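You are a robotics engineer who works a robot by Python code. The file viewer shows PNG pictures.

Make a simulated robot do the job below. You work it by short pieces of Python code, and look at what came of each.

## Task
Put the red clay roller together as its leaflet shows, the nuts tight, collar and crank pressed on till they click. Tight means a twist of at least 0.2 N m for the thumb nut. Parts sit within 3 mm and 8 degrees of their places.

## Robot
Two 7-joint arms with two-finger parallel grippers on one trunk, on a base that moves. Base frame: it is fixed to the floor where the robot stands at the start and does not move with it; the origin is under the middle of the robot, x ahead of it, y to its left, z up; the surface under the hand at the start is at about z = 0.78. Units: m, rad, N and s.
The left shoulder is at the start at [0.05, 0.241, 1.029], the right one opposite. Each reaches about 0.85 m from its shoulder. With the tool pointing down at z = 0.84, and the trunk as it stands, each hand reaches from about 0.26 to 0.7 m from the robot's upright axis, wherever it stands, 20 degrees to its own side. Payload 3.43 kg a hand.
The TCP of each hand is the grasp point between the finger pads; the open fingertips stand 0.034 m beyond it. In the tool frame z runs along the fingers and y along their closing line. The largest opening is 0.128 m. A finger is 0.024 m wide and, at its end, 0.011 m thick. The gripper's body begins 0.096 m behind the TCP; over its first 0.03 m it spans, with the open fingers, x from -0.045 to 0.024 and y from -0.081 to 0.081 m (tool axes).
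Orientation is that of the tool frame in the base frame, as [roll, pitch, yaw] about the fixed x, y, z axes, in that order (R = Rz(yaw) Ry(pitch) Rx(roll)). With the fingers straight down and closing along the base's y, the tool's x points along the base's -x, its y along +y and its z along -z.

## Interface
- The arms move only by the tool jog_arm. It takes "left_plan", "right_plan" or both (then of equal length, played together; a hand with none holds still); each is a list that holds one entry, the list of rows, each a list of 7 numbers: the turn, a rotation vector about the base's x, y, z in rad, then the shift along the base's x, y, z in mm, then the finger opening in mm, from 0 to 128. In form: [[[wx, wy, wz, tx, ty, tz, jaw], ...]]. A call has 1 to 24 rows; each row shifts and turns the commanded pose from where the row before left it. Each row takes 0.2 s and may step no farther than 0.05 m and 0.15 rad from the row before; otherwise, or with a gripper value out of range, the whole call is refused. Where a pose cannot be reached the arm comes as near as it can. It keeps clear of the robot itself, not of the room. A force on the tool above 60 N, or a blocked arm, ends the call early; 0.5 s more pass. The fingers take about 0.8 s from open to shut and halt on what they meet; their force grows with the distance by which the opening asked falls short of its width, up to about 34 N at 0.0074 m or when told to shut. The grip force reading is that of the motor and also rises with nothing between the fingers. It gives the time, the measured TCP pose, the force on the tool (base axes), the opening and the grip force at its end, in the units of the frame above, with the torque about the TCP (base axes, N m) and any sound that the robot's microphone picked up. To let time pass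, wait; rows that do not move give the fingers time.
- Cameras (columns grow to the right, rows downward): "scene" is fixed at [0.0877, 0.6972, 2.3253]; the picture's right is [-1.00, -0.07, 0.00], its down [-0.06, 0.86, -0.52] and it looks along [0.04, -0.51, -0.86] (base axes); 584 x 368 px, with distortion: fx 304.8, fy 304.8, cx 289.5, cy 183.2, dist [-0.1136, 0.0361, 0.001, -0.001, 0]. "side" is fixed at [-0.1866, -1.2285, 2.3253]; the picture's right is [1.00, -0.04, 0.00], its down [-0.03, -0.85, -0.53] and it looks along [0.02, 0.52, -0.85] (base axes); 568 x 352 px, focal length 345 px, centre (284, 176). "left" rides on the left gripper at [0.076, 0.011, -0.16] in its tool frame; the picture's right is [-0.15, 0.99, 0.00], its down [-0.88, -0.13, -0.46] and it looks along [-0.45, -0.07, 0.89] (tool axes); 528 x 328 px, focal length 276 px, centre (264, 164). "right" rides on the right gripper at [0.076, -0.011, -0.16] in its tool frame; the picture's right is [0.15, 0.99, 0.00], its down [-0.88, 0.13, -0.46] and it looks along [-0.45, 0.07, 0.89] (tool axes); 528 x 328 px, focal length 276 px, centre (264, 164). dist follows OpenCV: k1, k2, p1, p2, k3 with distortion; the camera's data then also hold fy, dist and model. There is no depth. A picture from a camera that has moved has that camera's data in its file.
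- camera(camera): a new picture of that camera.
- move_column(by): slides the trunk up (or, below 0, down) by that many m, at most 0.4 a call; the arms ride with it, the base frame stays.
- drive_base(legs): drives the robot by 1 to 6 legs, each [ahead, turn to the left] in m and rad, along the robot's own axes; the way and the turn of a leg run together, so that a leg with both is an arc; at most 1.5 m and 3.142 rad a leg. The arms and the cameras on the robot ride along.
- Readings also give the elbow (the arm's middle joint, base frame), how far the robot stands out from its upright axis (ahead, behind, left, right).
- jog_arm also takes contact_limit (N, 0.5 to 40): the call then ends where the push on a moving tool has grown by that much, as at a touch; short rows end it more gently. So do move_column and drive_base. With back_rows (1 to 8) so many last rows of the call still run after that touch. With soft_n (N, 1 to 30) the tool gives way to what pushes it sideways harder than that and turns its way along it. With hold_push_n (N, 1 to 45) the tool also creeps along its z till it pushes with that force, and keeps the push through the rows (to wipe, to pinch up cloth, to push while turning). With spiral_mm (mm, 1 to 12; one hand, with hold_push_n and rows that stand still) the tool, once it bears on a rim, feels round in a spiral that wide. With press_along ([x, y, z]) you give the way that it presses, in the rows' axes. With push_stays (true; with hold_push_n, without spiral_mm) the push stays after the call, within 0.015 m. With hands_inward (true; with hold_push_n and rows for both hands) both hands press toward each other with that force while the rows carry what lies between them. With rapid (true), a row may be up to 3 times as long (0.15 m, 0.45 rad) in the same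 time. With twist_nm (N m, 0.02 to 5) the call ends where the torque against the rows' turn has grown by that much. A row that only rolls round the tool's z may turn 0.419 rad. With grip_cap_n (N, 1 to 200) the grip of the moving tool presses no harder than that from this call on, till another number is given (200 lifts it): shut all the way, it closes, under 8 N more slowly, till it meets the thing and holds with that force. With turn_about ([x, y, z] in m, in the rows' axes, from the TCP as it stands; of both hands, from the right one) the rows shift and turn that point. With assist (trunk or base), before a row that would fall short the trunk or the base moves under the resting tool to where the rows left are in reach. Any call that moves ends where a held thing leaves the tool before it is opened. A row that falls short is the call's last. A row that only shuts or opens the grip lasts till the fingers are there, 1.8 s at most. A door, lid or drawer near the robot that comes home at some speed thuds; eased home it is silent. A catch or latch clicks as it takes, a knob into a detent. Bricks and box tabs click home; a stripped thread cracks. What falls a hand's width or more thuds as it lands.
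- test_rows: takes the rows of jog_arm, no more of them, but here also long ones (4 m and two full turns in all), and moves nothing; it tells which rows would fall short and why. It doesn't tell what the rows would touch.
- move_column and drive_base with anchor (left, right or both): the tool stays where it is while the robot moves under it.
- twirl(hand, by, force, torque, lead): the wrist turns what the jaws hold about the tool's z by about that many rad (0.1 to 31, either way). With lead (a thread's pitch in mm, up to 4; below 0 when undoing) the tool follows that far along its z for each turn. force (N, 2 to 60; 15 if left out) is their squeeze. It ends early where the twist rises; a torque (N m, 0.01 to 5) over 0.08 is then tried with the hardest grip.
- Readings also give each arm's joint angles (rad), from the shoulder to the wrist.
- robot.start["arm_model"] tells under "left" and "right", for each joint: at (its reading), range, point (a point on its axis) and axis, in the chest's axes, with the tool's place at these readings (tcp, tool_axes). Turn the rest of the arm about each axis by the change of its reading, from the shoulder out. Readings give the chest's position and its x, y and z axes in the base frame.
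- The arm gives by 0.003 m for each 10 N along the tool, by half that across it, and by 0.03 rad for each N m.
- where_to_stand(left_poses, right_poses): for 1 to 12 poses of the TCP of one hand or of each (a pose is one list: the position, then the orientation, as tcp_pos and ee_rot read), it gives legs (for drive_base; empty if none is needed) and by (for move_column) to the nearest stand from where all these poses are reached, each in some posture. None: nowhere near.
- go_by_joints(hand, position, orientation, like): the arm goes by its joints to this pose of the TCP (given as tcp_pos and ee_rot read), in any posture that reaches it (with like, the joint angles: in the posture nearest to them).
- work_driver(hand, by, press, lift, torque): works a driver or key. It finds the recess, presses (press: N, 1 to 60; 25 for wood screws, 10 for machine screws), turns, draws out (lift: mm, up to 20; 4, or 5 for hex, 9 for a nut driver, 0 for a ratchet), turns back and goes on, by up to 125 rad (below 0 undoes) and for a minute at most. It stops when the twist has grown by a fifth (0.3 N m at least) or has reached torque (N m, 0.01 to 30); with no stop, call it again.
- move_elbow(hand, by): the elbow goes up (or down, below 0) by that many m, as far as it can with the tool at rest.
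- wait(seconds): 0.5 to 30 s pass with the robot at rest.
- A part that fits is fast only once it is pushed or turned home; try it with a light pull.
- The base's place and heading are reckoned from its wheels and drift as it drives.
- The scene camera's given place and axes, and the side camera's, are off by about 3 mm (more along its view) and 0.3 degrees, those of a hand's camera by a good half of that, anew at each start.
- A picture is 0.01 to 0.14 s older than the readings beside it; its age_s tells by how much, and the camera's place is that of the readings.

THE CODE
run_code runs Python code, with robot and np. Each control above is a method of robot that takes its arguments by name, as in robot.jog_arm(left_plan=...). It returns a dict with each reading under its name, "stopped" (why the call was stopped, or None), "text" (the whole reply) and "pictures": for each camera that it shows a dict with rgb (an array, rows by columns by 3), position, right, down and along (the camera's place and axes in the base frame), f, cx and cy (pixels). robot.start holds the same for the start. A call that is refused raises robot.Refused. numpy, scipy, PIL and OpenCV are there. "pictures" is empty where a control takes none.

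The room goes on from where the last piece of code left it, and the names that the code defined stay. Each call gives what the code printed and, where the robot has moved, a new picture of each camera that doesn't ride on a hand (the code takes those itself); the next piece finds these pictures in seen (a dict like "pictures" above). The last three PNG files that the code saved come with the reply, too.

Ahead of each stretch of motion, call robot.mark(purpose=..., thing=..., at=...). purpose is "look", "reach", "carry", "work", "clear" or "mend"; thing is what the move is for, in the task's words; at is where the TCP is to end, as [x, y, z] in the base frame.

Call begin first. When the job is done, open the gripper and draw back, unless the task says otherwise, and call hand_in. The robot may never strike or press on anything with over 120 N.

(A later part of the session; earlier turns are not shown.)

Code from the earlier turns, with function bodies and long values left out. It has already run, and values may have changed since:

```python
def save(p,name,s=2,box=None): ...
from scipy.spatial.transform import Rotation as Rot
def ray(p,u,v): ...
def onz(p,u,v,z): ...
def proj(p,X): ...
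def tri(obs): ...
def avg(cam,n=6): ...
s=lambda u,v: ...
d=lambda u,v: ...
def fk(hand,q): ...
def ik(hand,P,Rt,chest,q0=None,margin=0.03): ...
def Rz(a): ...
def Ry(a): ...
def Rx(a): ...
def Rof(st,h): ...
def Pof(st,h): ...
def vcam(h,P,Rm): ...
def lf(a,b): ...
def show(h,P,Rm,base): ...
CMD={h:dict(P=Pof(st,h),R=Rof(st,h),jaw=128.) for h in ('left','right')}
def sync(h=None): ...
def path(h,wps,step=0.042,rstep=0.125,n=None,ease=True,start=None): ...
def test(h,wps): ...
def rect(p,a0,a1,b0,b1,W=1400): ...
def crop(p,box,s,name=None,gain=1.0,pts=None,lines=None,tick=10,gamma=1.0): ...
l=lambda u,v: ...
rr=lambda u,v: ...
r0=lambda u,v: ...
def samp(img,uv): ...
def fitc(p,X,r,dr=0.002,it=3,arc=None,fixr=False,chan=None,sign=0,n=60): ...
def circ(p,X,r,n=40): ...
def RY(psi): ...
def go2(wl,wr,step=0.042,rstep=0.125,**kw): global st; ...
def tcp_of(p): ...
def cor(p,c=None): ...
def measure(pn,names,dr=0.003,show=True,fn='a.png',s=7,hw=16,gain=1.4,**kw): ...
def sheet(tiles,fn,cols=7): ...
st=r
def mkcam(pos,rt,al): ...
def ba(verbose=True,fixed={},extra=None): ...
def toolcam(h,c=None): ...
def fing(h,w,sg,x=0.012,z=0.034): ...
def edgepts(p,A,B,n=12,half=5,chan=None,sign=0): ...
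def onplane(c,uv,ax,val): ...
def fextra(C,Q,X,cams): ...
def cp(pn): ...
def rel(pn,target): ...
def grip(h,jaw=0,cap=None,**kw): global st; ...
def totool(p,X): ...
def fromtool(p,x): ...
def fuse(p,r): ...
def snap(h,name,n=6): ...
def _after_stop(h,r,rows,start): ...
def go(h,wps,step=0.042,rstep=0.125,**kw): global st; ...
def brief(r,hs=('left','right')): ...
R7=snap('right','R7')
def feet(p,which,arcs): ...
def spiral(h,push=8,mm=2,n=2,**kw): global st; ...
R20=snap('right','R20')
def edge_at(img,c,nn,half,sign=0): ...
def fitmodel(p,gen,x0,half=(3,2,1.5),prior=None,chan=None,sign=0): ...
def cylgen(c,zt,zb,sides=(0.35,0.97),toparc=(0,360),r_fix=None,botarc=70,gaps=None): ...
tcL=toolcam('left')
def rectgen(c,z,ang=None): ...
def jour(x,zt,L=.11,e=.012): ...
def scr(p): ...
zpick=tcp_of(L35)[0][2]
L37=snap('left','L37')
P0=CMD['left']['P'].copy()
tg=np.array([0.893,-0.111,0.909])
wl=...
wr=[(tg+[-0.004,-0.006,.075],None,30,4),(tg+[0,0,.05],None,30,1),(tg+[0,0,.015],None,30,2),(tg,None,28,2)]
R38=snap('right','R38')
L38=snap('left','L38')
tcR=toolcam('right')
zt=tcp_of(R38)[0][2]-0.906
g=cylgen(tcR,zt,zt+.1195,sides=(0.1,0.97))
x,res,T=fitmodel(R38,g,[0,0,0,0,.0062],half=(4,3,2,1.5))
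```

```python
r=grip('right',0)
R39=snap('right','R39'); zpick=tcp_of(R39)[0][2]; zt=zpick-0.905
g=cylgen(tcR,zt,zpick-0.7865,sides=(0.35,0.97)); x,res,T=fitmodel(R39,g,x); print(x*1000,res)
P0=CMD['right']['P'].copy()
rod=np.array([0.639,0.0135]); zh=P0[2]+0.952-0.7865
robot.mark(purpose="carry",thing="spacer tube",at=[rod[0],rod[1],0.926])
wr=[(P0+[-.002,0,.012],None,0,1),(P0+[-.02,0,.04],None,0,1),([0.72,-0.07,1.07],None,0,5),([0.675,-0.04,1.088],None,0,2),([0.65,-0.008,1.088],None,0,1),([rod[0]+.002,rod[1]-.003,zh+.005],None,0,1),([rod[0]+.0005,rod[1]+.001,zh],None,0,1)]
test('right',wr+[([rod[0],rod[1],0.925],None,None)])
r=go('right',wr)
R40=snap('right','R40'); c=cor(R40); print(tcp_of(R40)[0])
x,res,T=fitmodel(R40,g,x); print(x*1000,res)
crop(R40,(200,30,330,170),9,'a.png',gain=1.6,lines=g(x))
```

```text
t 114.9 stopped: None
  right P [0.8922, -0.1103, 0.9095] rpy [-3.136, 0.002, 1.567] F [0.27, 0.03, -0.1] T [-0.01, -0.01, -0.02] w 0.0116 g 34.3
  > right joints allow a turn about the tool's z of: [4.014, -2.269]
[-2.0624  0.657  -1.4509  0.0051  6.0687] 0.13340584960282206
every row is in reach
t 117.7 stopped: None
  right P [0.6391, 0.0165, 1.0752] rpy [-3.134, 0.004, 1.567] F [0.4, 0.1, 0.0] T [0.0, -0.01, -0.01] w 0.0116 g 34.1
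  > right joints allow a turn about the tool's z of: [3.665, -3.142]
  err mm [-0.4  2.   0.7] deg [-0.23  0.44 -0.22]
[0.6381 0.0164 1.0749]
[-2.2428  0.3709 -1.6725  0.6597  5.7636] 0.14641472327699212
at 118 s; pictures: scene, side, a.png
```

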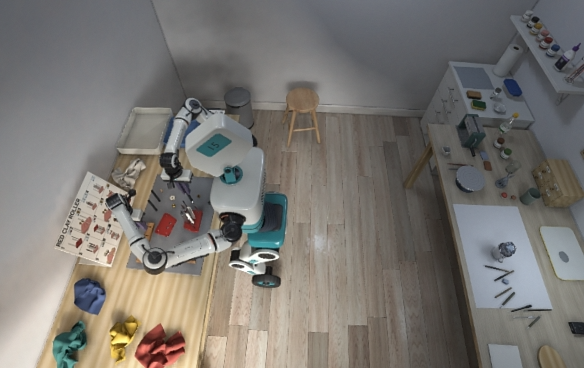

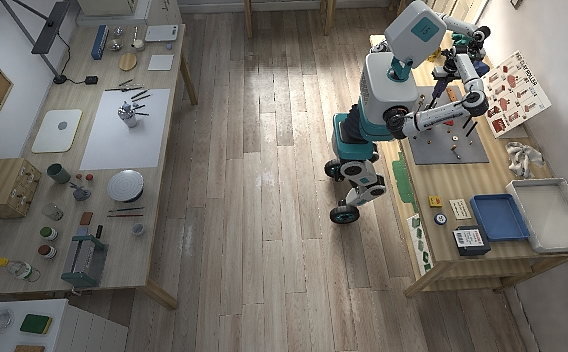

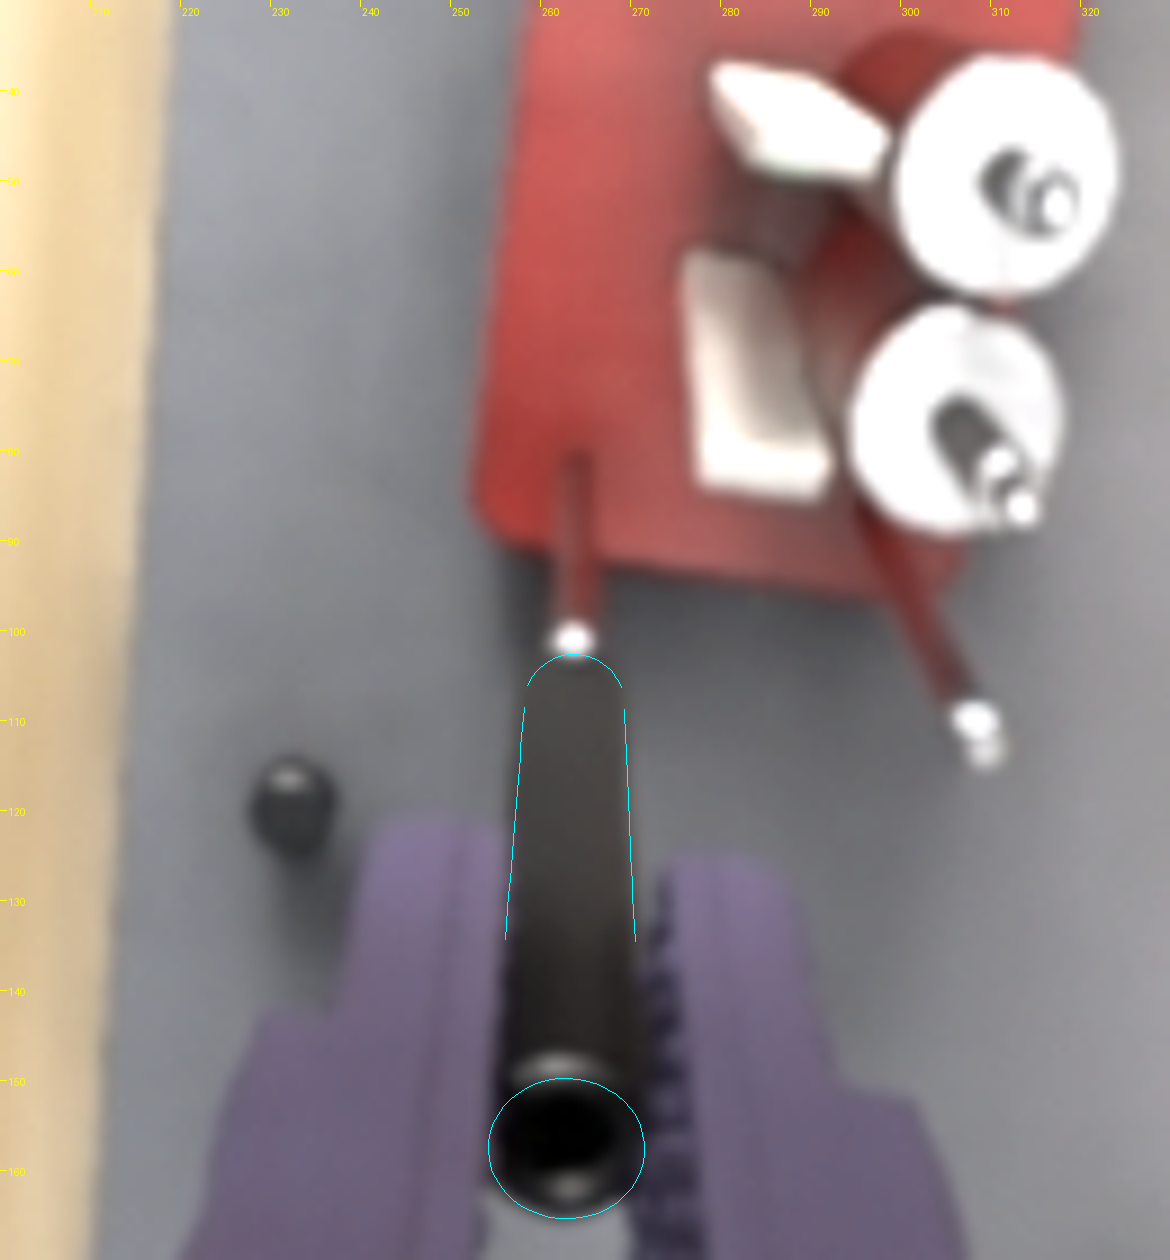

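```python
print('FR top',onz(c,309.3,113.3,0.9436))
fo=feet(R40,['NR'],None); print(fo['NR']['X'])
def rodline(p,v0,v1,u,hw=3):
    eL=edgepts(p,(u-hw,v0),(u-hw,v1),n=8,half=2.5); eR=edgepts(p,(u+hw,v0),(u+hw,v1),n=8,half=2.5); return eL,eR
eL,eR=rodline(R40,84,97,263.9,2.3); print((eL[:,0].mean()+eR[:,0].mean())/2)
um=(eL[:,0].mean()+eR[:,0].mean())/2; o_,d_=ray(c,um,90.5); print('rod on plane y',o_+d_*(0.0135-o_[1])/d_[1])
eL,eR=rodline(R40,108,120,263.5,6); um=(eL[:,0].mean()+eR[:,0].mean())/2; print(um,(eR[:,0].mean()-eL[:,0].mean()), onplane(tcR,(um,114),0,-0.0016))
bt=np.array([-0.0018,0.0002,zpick-0.7865]); print('tube bottom',fromtool(R40,bt))
print('red tip',onz(c,313.3,86.3,0.970),'plain tip',onz(c,317.3,52.5,0.953))
```

```text
FR top [0.6878 0.0132 0.9436]
[0.6375 0.0128 0.802 ]
264.11263249382455
rod on plane y [0.6377 0.0135 0.865 ]
263.2144655976061 13.035257417198636 [-0.0016  0.0001  0.1016]
tube bottom [0.6375 0.014  0.9519]
red tip [0.6806 0.0467 0.97  ] plain tip [0.6807 0.0751 0.953 ]
at 118 s; pictures: none, as the robot has not moved
```

```python
def turn_about(h,rv_deg,pt_tool):
    Rw=Rot.from_rotvec(np.radians(rv_deg)).as_matrix(); c_=CMD[h]; pt=c_['P']+c_['R']@np.array(pt_tool); R2=Rw@c_['R']; return pt-R2@np.array(pt_tool),R2
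P0,R2_=turn_about('right',[0.1,-0.4,0.2],bt); P0=P0+[0.0003,-0.0008,0]
dz=zpick+0.016-tcp_of(R40)[0][2]; print(dz)
r=go('right',[(P0+[0,0,-.004],R2_,0,1),(P0+[0,0,-.014],None,0,5),(P0+[0,0,dz+.005],None,0,12),(P0+[0,0,dz-.004],None,0,5)],contact_limit=3.5)
CMD['right']['R']=RY(-90)
R41=snap('right','R41'); print(tcp_of(R41)[0],zpick)
crop(R41,(200,50,330,200),7,'a.png',gain=1.6)
```

```text
-0.149356484649399
t 123.8 stopped: stopped in row 16 (right hand): the force on the tool changed by as much as was asked; the commanded pose now lies on the row's line, as far along as the tool got
  right P [0.6379, 0.0148, 0.9609] rpy [3.131, 0.002, 1.566] F [1.1, -0.6, -0.2] T [-0.02, -0.03, -0.02] w 0.0116 g 33.7
  > right joints allow a turn about the tool's z of: [3.84, -3.142]
  err mm [-1.   1.3  0. ] deg [-0.21 -0.21 -0.48]
[0.6371 0.0142 0.9614] 0.9094936244969632
at 124 s; pictures: scene, side, a.png
```

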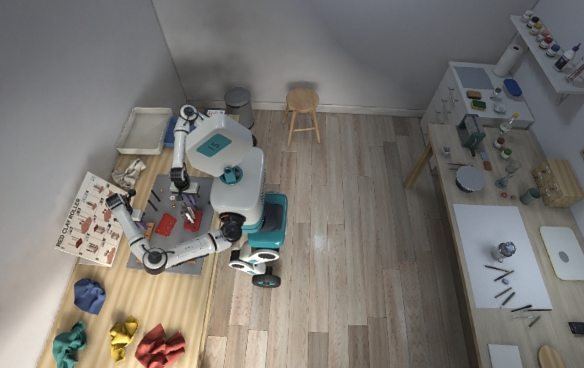

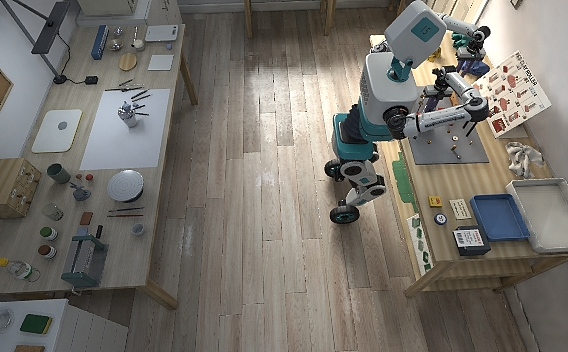

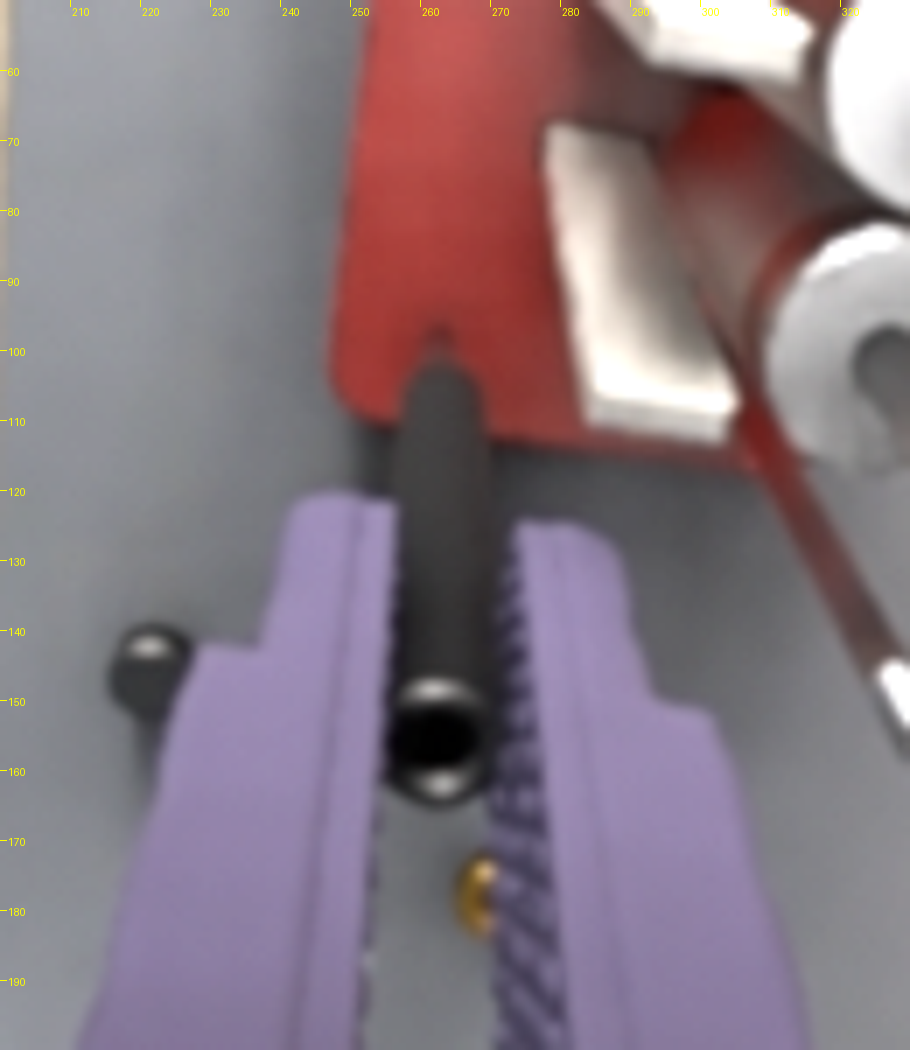

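```python
P0=CMD['right']['P']+[0.0004,-0.0003,0]; dz=zpick+0.016-tcp_of(R41)[0][2]
r=go('right',[(P0+[0,0,dz+.005],None,0,6),(P0+[0,0,dz-.004],None,0,5)],contact_limit=5)
R42=snap('right','R42'); print(tcp_of(R42)[0],zpick)
crop(R42,(200,50,330,200),6,'a.png',gain=1.6)
```

```text
t 126.8 stopped: stopped in row 11 (right hand): the force on the tool changed by as much as was asked; the commanded pose now lies on the row's line, as far along as the tool got
  right P [0.6381, 0.013, 0.9258] rpy [3.136, 0.0, 1.568] F [-0.7, 0.8, -0.5] T [0.01, 0.0, 0.01] w 0.0116 g 34.3
  > right joints allow a turn about the tool's z of: [3.665, -3.142]
  err mm [-1.2 -0.2  0. ] deg [-0.   -0.32 -0.16]
[0.6379 0.0138 0.9257] 0.9094936244969632
at 127 s; pictures: scene, side, a.png
```

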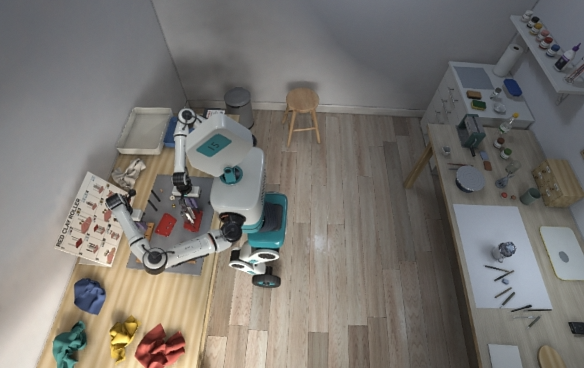

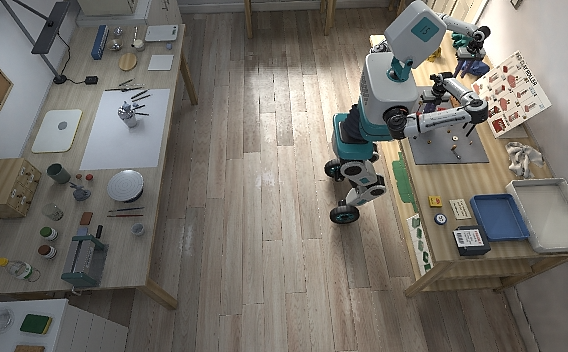

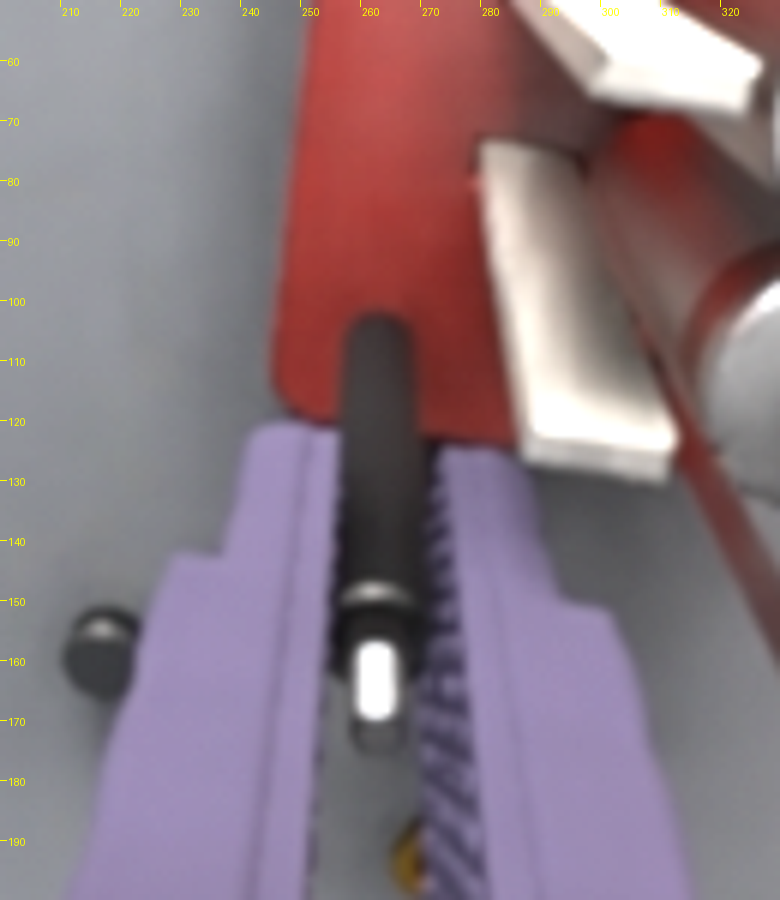

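```python
robot.mark(purpose="clear",thing="spacer tube",at=[0.638,0.013,1.0])
r=grip('right',22)
P0=CMD['right']['P'].copy()
tg=np.array([0.8932,-0.0512,0.909])
wr=[(P0+[0,0,.035],None,24,1),(P0+[0,-.003,.066],None,26,1),(P0+[0.02,-.03,.078],None,28,1),([0.86,-0.052,0.985],None,30,5),(tg+[-.004,0,.055],None,30,1),(tg+[0,0,.018],None,30,1),(tg,None,28,1)]
robot.mark(purpose="reach",thing="second spacer tube",at=list(tg))
r=go('right',wr)
R43=snap('right','R43'); c=cor(R43); print(tcp_of(R43)[0])
zt=tcp_of(R43)[0][2]-0.906
g=cylgen(tcR,zt,zt+.1195,sides=(0.1,0.97)); x,res,T=fitmodel(R43,g,[0,0,0,0,.0064],half=(4,3,2,1.5)); print(x*1000,res)
crop(R43,(225,85,305,185),7,'a.png',gain=1.8,lines=g(x))
```

```text
t 127.7 stopped: None
  right P [0.6376, 0.0132, 0.924] rpy [3.136, 0.0, 1.568] F [-0.06, 0.67, 0.3] T [0.02, 0.03, 0.02] w 0.0217 g 0.1
  > right joints allow a turn about the tool's z of: [3.665, -3.142]
t 130.4 stopped: None
  right P [0.8915, -0.0512, 0.9064] rpy [3.138, 0.001, 1.568] F [0.7, 0.2, -0.1] T [-0.03, 0.0, 0.0] w 0.0277 g 0.1
  > right joints allow a turn about the tool's z of: [3.84, -2.269]
  err mm [-1.7  0.  -2.6] deg [-0.06 -0.21 -0.16]
[ 0.8913 -0.0505  0.9075]
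[ 1.0254  0.7514 -0.3613  0.2854  6.3324] 0.07300425288723014
at 130 s; pictures: scene, side, a.png
```

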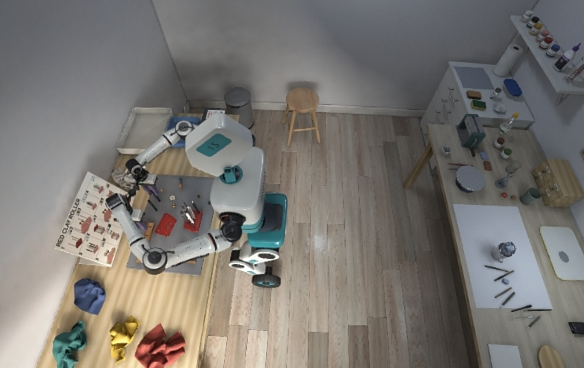

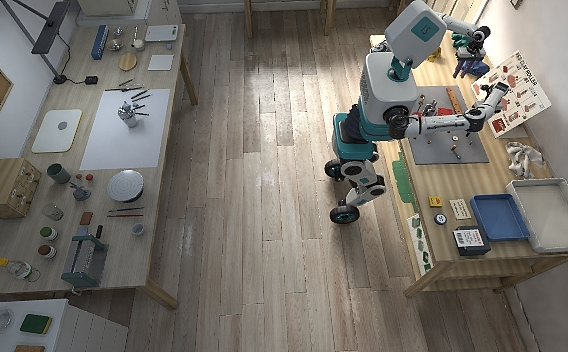

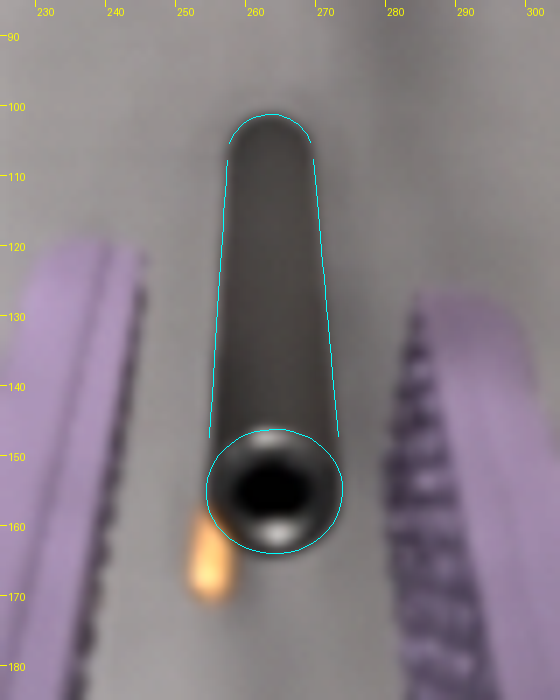

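```python
r=grip('right',0)
R44=snap('right','R44'); zpick=tcp_of(R44)[0][2]
P0=CMD['right']['P'].copy()
rod=np.array([0.6885,0.0132]); zh=P0[2]+0.952-0.7865
robot.mark(purpose="carry",thing="second spacer tube",at=[rod[0],rod[1],0.924])
wr=[(P0+[-.002,0,.012],None,0,1),(P0+[-.02,0,.04],None,0,1),([0.76,-0.035,1.07],None,0,4),([0.725,-0.018,1.09],None,0,1),([0.70,0.0,1.09],None,0,1),([rod[0]+.003,rod[1]-.003,zh+.005],None,0,1),([rod[0]+.001,rod[1]-.001,zh],None,0,1)]
r=go('right',wr)
R45=snap('right','R45'); c=cor(R45); print(tcp_of(R45)[0])
crop(R45,(200,30,330,170),9,'a.png',gain=1.4)
```

```text
t 131.4 stopped: None
  right P [0.8917, -0.0512, 0.9064] rpy [3.136, 0.001, 1.568] F [-0.07, 0.2, -0.24] T [-0.02, 0.01, -0.01] w 0.0114 g 33.8
  > right joints allow a turn about the tool's z of: [3.84, -2.269]
t 133.8 stopped: None
  right P [0.6892, 0.01, 1.0721] rpy [3.136, 0.001, 1.568] F [-1.1, -0.8, -0.3] T [-0.01, 0.01, 0.01] w 0.0114 g 34.6
  > right joints allow a turn about the tool's z of: [3.84, -2.967]
  err mm [-0.3 -2.2 -2.4] deg [-0.06 -0.32 -0.16]
[0.6894 0.0106 1.0724]
at 134 s; pictures: scene, side, a.png
```

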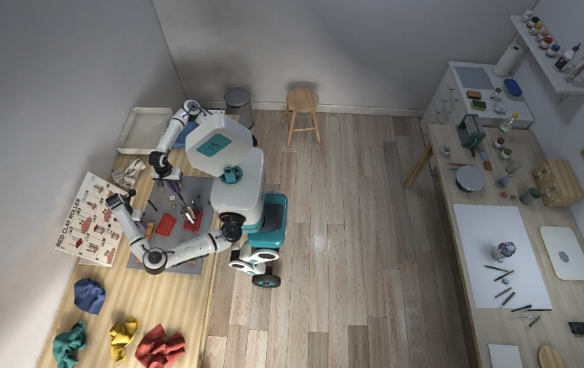

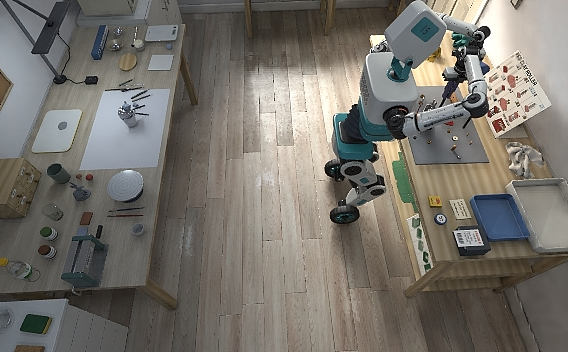

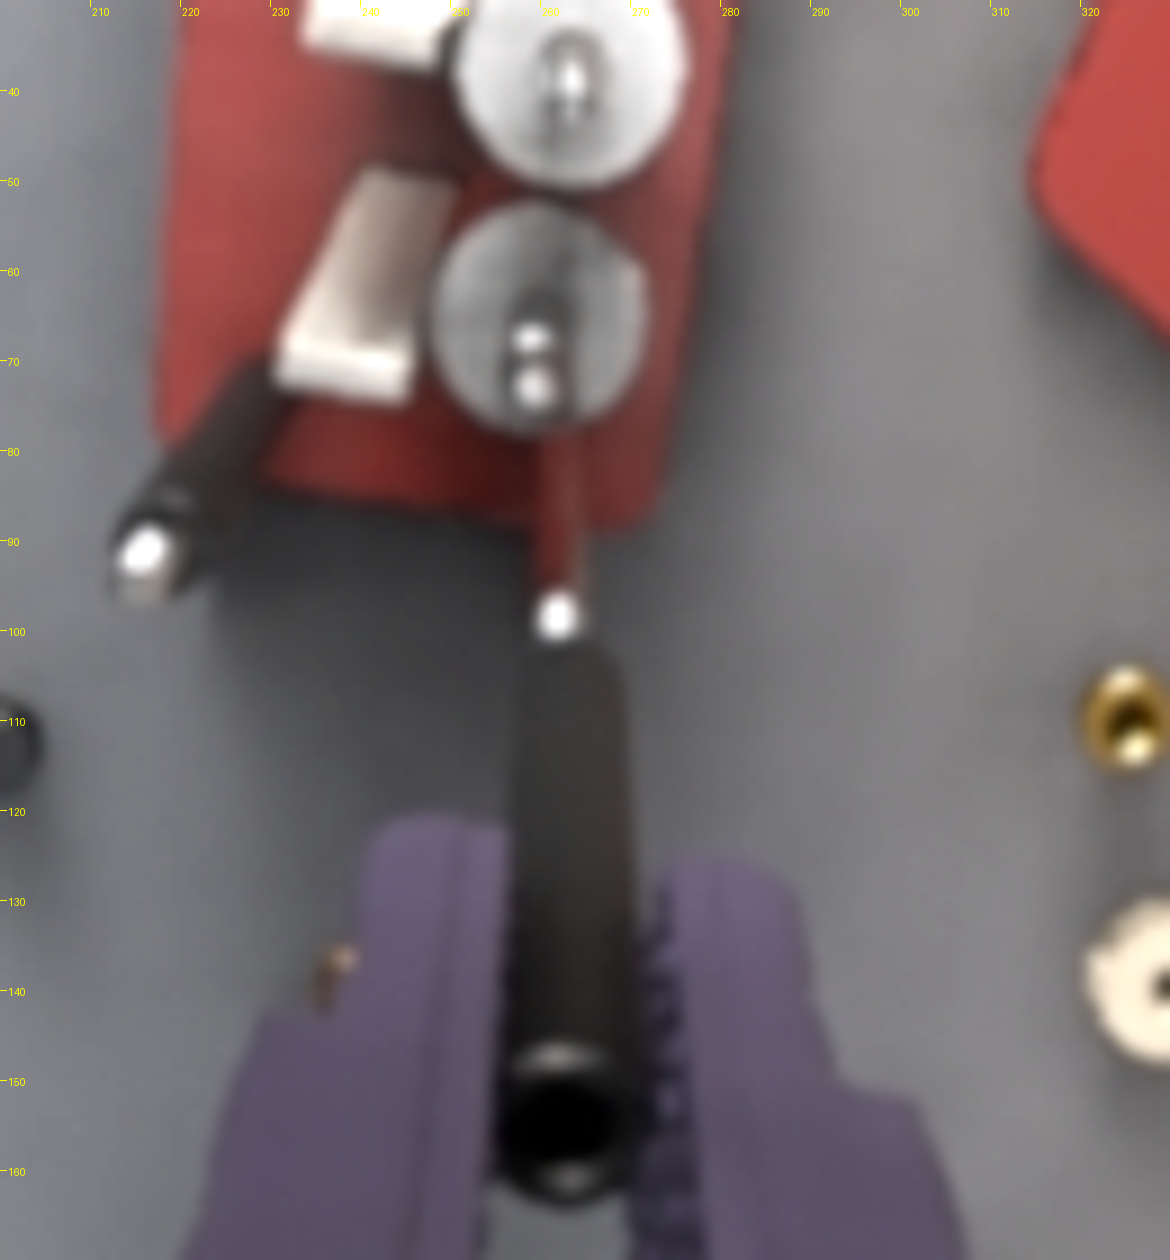

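```python
print('NR top',onz(c,215.3,94.4,0.9436))
eL,eR=rodline(R45,80,93,262.4,2.6); um=(eL[:,0].mean()+eR[:,0].mean())/2; o_,d_=ray(c,um,86.5); print(um,'rod on plane y',o_+d_*(0.0132-o_[1])/d_[1])
bt=np.array([0.0006,0.0001,zpick-0.7865]); print('tube bottom',fromtool(R45,bt))
print('glints',onz(c,261.9,98.3,0.9365),onz(cor(R40),263.7,101.0,0.9365),onz(cor(R40),308.3,110,0.9365),onz(c,216,91,0.9365))
for n,X in (('red',[0.681,0.047,0.918]),('plain',[0.681,0.075,0.918])): print(n,fitc(c,X,.0128,dr=.003)['X'])
```

```text
NR top [0.6389 0.0144 0.9436]
261.9984403894888 rod on plane y [0.688  0.0132 0.8638]
tube bottom [0.6902 0.0109 0.9514]
glints [0.6878 0.0155 0.9365] [0.6372 0.0177 0.9365] [0.6873 0.0148 0.9365] [0.6384 0.0163 0.9365]
red [0.6812 0.0457 0.918 ]
plain [0.6813 0.074  0.918 ]
at 134 s; pictures: none, as the robot has not moved
```

```python
P0,R2_=turn_about('right',[0.0,0.25,0.15],bt); P0=P0+[-0.0018,0.0027,0]
dz=zpick+0.016-tcp_of(R45)[0][2]; print(dz)
r=go('right',[(P0+[0,0,-.003],R2_,0,1),(P0+[0,0,-.013],None,0,5),(P0+[0,0,dz+.005],None,0,12),(P0+[0,0,dz-.004],None,0,5)],contact_limit=5)
CMD['right']['R']=RY(-90)
R46=snap('right','R46'); print(tcp_of(R46)[0],zpick)
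crop(R46,(200,50,330,200),6,'a.png',gain=1.6)
```

```text
-0.1488982824929177
t 135.7 stopped: stopped in row 7 (right hand): the force on the tool changed by as much as was asked; the commanded pose now lies on the row's line, as far along as the tool got
  right P [0.6869, 0.0146, 1.0622] rpy [-3.138, 0.009, 1.576] F [0.5, -1.1, 0.4] T [-0.18, -0.03, 0.0] w 0.0114 g 34.3
  > right joints allow a turn about the tool's z of: [4.014, -2.967]
  err mm [-1.3 -0.3  0. ] deg [-0.52 -0.05  0.15]
[0.687  0.0152 1.0626] 0.9074588773171448
at 136 s; pictures: scene, side, a.png
```

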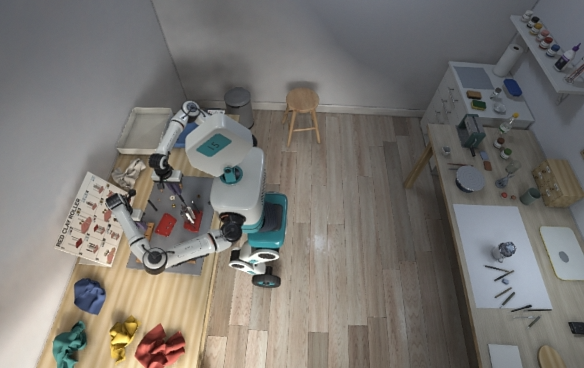

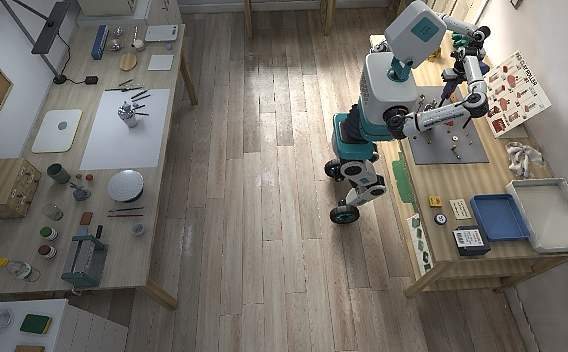

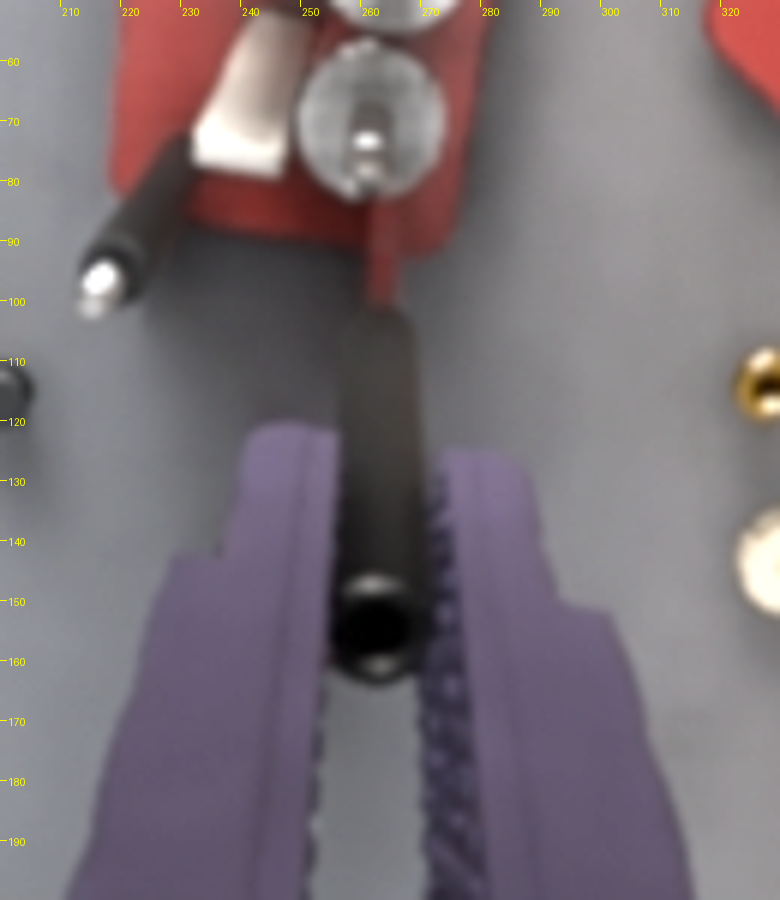

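```python
P0=CMD['right']['P']+[0.0005,-0.0018,0]
dz=zpick+0.016-tcp_of(R46)[0][2]
r=go('right',[(P0,None,0,1),(P0+[0,0,-.008],None,0,4),(P0+[0,0,dz+.005],None,0,12),(P0+[0,0,dz-.004],None,0,5)],contact_limit=5)
R47=snap('right','R47'); print(tcp_of(R47)[0],zpick)
crop(R47,(200,50,330,200),6,'a.png',gain=1.6)
```

```text
t 143.3 stopped: stopped in row 22 (right hand): the force on the tool changed by as much as was asked; the commanded pose now lies on the row's line, as far along as the tool got
  right P [0.6883, 0.0112, 0.9234] rpy [3.141, -0.002, 1.573] F [-1.0, -1.1, 0.4] T [-0.13, -0.05, 0.02] w 0.0114 g 34.3
  > right joints allow a turn about the tool's z of: [3.665, -2.967]
  err mm [-0.4 -1.9  0. ] deg [ 0.11 -0.03  0.13]
[0.6879 0.0123 0.9238] 0.9074588773171448
at 143 s; pictures: scene, side, a.png
```

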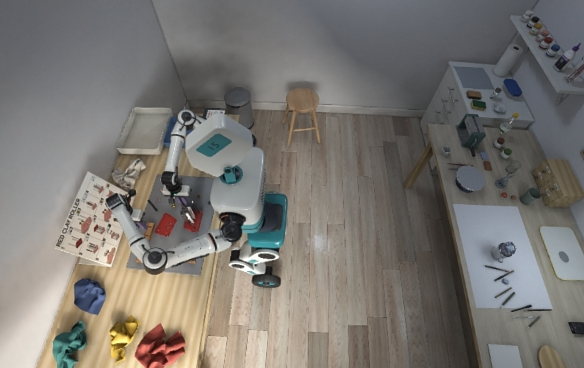

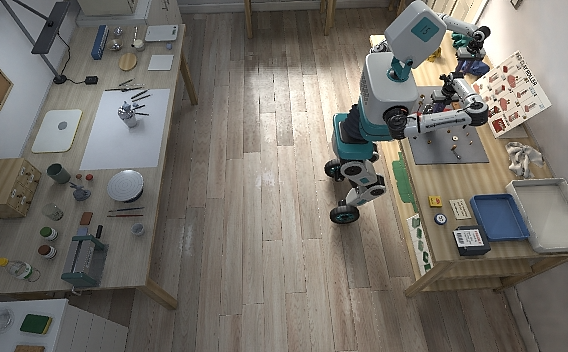

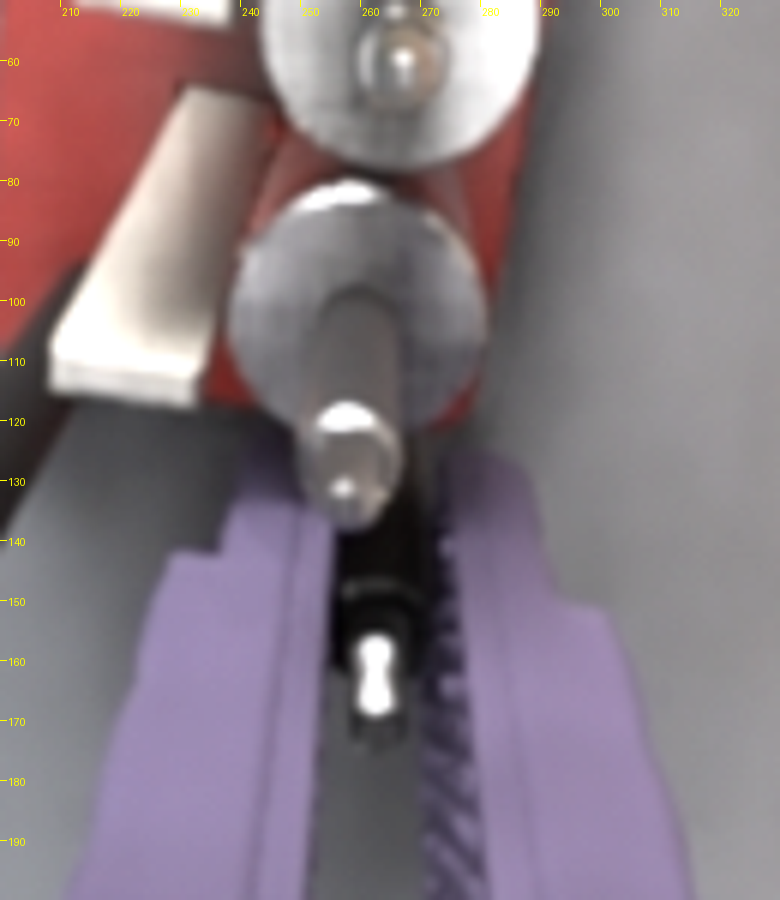

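```python
robot.mark(purpose="clear",thing="second spacer tube",at=[0.70,-0.2,0.96])
r=grip('right',22)
P0=CMD['right']['P'].copy()
tg=np.array([0.8935,0.0098,0.910])
wr=[(P0+[0,0,.035],None,24,1),(P0+[0,-.004,.066],None,26,1),(P0+[0.0,-.035,.078],None,28,1),([0.70,-0.2,0.97],None,30,5)]
wl=[(None,None,30,2),([0.885,0.03,0.985],RY(90),30,5),(tg+[-.002,0.003,.055],None,30,1),(tg+[0,0,.018],None,30,1),(tg,None,28,1)]
robot.mark(purpose="reach",thing="third spacer tube",at=list(tg))
r=go2(wl,wr)
L48=snap('left','L48');R48=snap('right','R48'); c=cor(L48); print(tcp_of(L48)[0])
zt=tcp_of(L48)[0][2]-0.906
g=cylgen(tcL,zt,zt+.1195,sides=(0.1,0.97)); x,res,T=fitmodel(L48,g,[0,0,0,0,.0064],half=(4,3,2,1.5)); print(x*1000,res)
crop(L48,(225,85,305,185),7,'a.png',gain=1.8,lines=g(x))
```

```text
t 144.1 stopped: None
  right P [0.6894, 0.0135, 0.9241] rpy [3.141, -0.002, 1.573] F [0.48, -0.62, 0.08] T [-0.01, 0.02, 0.0] w 0.0217 g 0.1
  > right joints allow a turn about the tool's z of: [3.665, -2.967]
t 146.8 stopped: None
  left P [0.8923, 0.0102, 0.9086] rpy [-3.141, 0.002, -1.576] F [0.1, 1.1, 0.2] T [-0.02, 0.0, -0.02] w 0.0276 g 0.0
  right P [0.6995, -0.1991, 0.9714] rpy [3.14, 0.0, 1.575] F [0.2, -0.5, 0.2] T [-0.02, 0.0, 0.01] w 0.0297 g 0.1
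  > left joints allow a turn about the tool's z of: [2.269, -3.84]
  > right joints allow a turn about the tool's z of: [3.665, -2.618]
  err left [-1.2  0.4 -1.4] deg [ 0.11 -0.03 -0.3 ]
  err right [-0.5  0.9  1.4] deg [ 0.   -0.09  0.24]
[0.8922 0.0104 0.9085]
[-1.0378 -0.2103  0.8937 -0.0801  6.2783] 0.07031525675821894
at 147 s; pictures: scene, side, a.png
```

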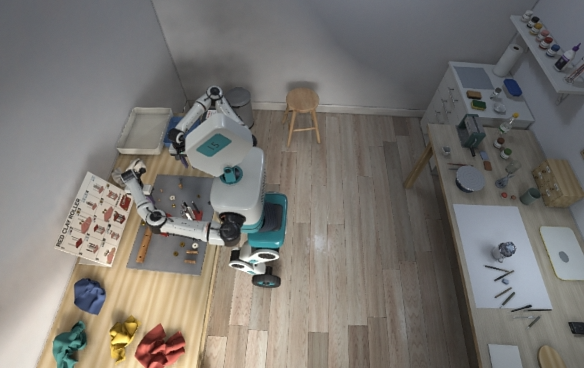

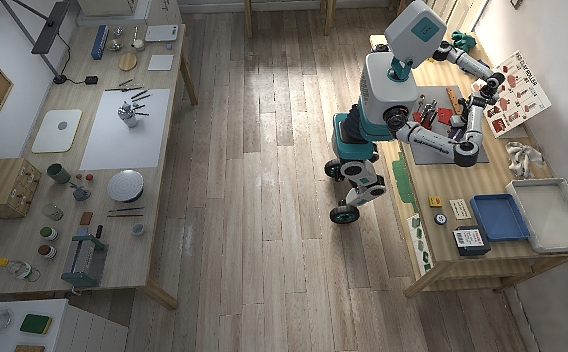

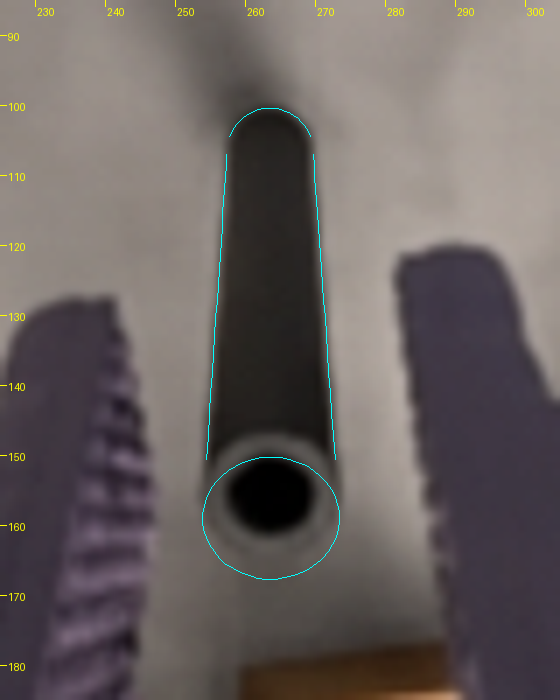

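```python
o=fitc(c,fromtool(L48,[.001,0,zt]),.004,dr=.0015,chan=(1,1,1),sign=1); print(totool(L48,o['X']),o['r'])
r=grip('left',0)
L49=snap('left','L49'); zpick=tcp_of(L49)[0][2]
P0=CMD['left']['P'].copy()
rod=np.array([0.639,0.1076]); zh=P0[2]+0.952-0.7865
robot.mark(purpose="carry",thing="third spacer tube",at=[rod[0],rod[1],0.925])
wl=[(P0+[-.002,0.001,.012],None,0,1),(P0+[-.018,0.008,.042],None,0,1),([0.76,0.09,1.065],None,0,4),([0.72,0.112,1.086],None,0,1),([0.68,0.118,1.09],None,0,1),([0.652,0.113,1.087],None,0,1),([rod[0]+.003,rod[1]+.002,zh+.004],None,0,1),([rod[0]+.001,rod[1]+.001,zh],None,0,1)]
r=go('left',wl)
L50=snap('left','L50'); c=cor(L50); print(tcp_of(L50)[0])
crop(L50,(200,0,330,170),7,'a.png',gain=1.4)
```

```text
[0.0013 0.0001 0.0025] 0.003950393551182999
t 147.3 stopped: None
  left P [0.8934, 0.0105, 0.9078] rpy [-3.139, 0.002, -1.576] F [0.16, -0.44, 0.02] T [0.0, -0.03, -0.01] w 0.0116 g 34.1
  > left joints allow a turn about the tool's z of: [2.269, -3.84]
Traceback (most recent call last):
  File "code80", line 9, in <module>
    r=go('left',wl)
  File "code29", line 18, in go
    r=robot.jog_arm(**{h+'_plan':[rows]},**kw); st=r
Refused: row 7 steps farther than a row can; nothing moved
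at 147 s; pictures: scene, side
```

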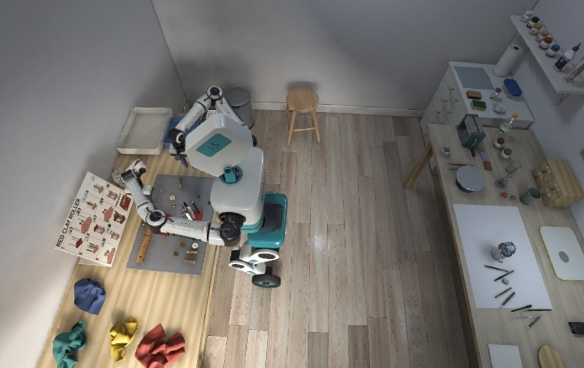

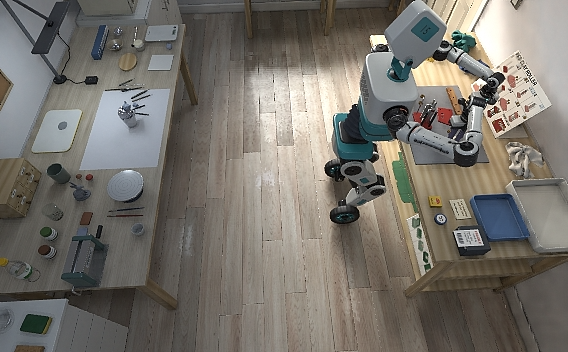

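```python
def path(h,wps,step=0.042,rstep=0.125,n=None,ease=True,start=None):
    c=start or CMD[h]; P,Rm,j=np.array(c['P']),c['R'],c['jaw']; rows=[]
    for k,w in enumerate(wps):
        P2=P if w[0] is None else np.array(w[0],float); R2=Rm if w[1] is None else w[1]; j2=j if w[2] is None else w[2]
        rv=Rot.from_matrix(R2@Rm.T).as_rotvec(); dp=P2-P
        m=max(1,int(np.ceil(max(np.linalg.norm(dp)/step,np.linalg.norm(rv)/rstep)-1e-6)))
        if len(w)>3 and step<1: m=max(w[3],int(np.ceil(max(np.linalg.norm(dp)/0.0495,np.linalg.norm(rv)/0.149))))
        for i in range(m): rows.append(list(rv/m)+list(dp/m*1000)+[float(j+(j2-j)*(i+1)/m)])
        P,Rm,j=P2,R2,j2
    return rows,dict(P=P,R=Rm,jaw=j)
wl[3]=([0.722,0.11,1.084],None,0,1)
r=go('left',wl)
L50=snap('left','L50'); c=cor(L50); print(tcp_of(L50)[0])
crop(L50,(200,0,330,170),7,'a.png',gain=1.4)
```

```text
t 149.9 stopped: None
  left P [0.6376, 0.1095, 1.0747] rpy [-3.141, 0.002, -1.576] F [-0.8, -0.6, -1.0] T [0.0, 0.0, -0.01] w 0.0115 g 34.5
  > left joints allow a turn about the tool's z of: [2.967, -3.665]
  err mm [-2.4  0.9 -0.8] deg [ 0.11 -0.03 -0.3 ]
[0.6382 0.1097 1.0744]
at 150 s; pictures: scene, side, a.png
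```

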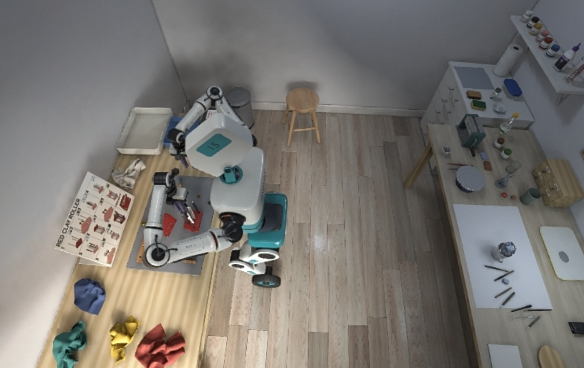

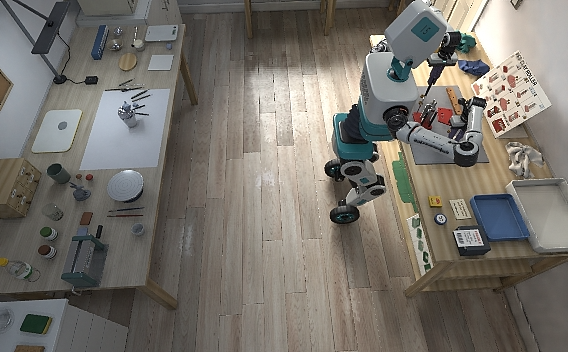

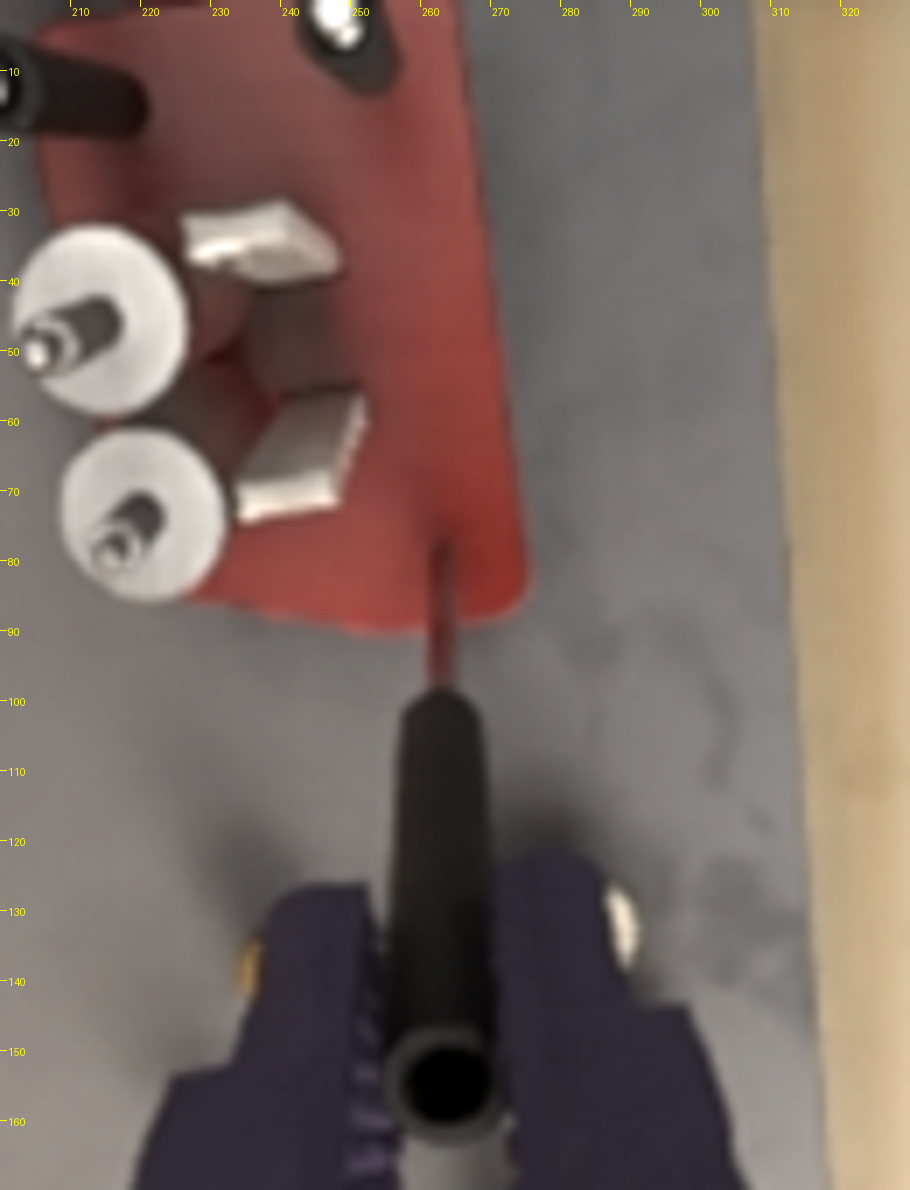

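```python
def tubefit(p,tc,zt,zb,x0=(.001,0,.001,0)):
    g=cylgen(tc,zt,zb,sides=(0.35,0.97),toparc=None)
    g2=lambda y:g([x0[0],0,y[0],y[1],.0063])
    y,res,T=fitmodel(p,g2,x0[2:],half=(4,3,2,1.5)); 
    c=cor(p); o=fitc(c,fromtool(p,[x0[0],0,zt]),.004,dr=.0015,chan=(1,1,1),sign=1)
    return totool(p,o['X']),y,res
for p in (L48,L49,L50): print(tubefit(p,tcL,0.0025,0.122))
eL,eR=rodline(L50,81,96,263,2.2); um=(eL[:,0].mean()+eR[:,0].mean())/2; o_,d_=ray(c,um,88.5); print(um,'rod on plane y',o_+d_*(0.108-o_[1])/d_[1])
fo=feet(L50,['NL'],None); print(fo['NL']['X'])
for n,X in (('red',[0.681,0.047,0.918]),('plain',[0.681,0.075,0.918])): print(n,fitc(c,X,.0128,dr=.003)['X'])
print('NR top',onz(c,247.3,1.7,0.9436))
```

```text
(array([0.0013, 0.0001, 0.0025]), array([ 0.0008, -0.0001]), np.float64(0.08400677395594139))
(array([0.0019, 0.0002, 0.0025]), array([ 0.0012, -0.0002]), np.float64(0.10534418563090028))
(array([0.0018, 0.0003, 0.0025]), array([ 0.0027, -0.0003]), np.float64(0.11616109382799687))
263.13167477434314 rod on plane y [0.6389 0.108  0.8703]
[0.6388 0.1089 0.802 ]
red [0.6808 0.047  0.918 ]
plain [0.6809 0.0753 0.918 ]
NR top [0.6384 0.0146 0.9436]
at 150 s; pictures: none, as the robot has not moved
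```

```python
bt=np.array([0.0032,-0.0002,0.122])
P0,R2_=turn_about('left',[0.5,0.0,0.3],bt); P0=P0+[0.0004,0.0016,0]
dz=zpick+0.016-tcp_of(L50)[0][2]; print(dz)
r=go('left',[(P0+[0,0,-.003],R2_,0,1),(P0+[0,0,-.015],None,0,6),(P0+[0,0,dz+.005],None,0,12),(P0+[0,0,dz-.004],None,0,5)],contact_limit=5)
L51=snap('left','L51'); print(tcp_of(L51)[0],zpick)
crop(L51,(160,0,330,200),6,'a.png',gain=1.4)
```

```text
-0.1501272993641778
t 158.0 stopped: stopped in row 24 (left hand): the force on the tool changed by as much as was asked; the commanded pose now lies on the row's line, as far along as the tool got
  left P [0.6391, 0.1094, 0.9242] rpy [-3.14, 0.007, -1.566] F [1.0, 1.0, 1.2] T [0.06, 0.0, -0.03] w 0.0115 g 34.0
  > left joints allow a turn about the tool's z of: [2.967, -3.491]
  err mm [-1.3  0.3  0. ] deg [-0.1  -0.09 -0.03]
[0.6394 0.11   0.9241] 0.9083034959660772
at 158 s; pictures: scene, side, a.png
```

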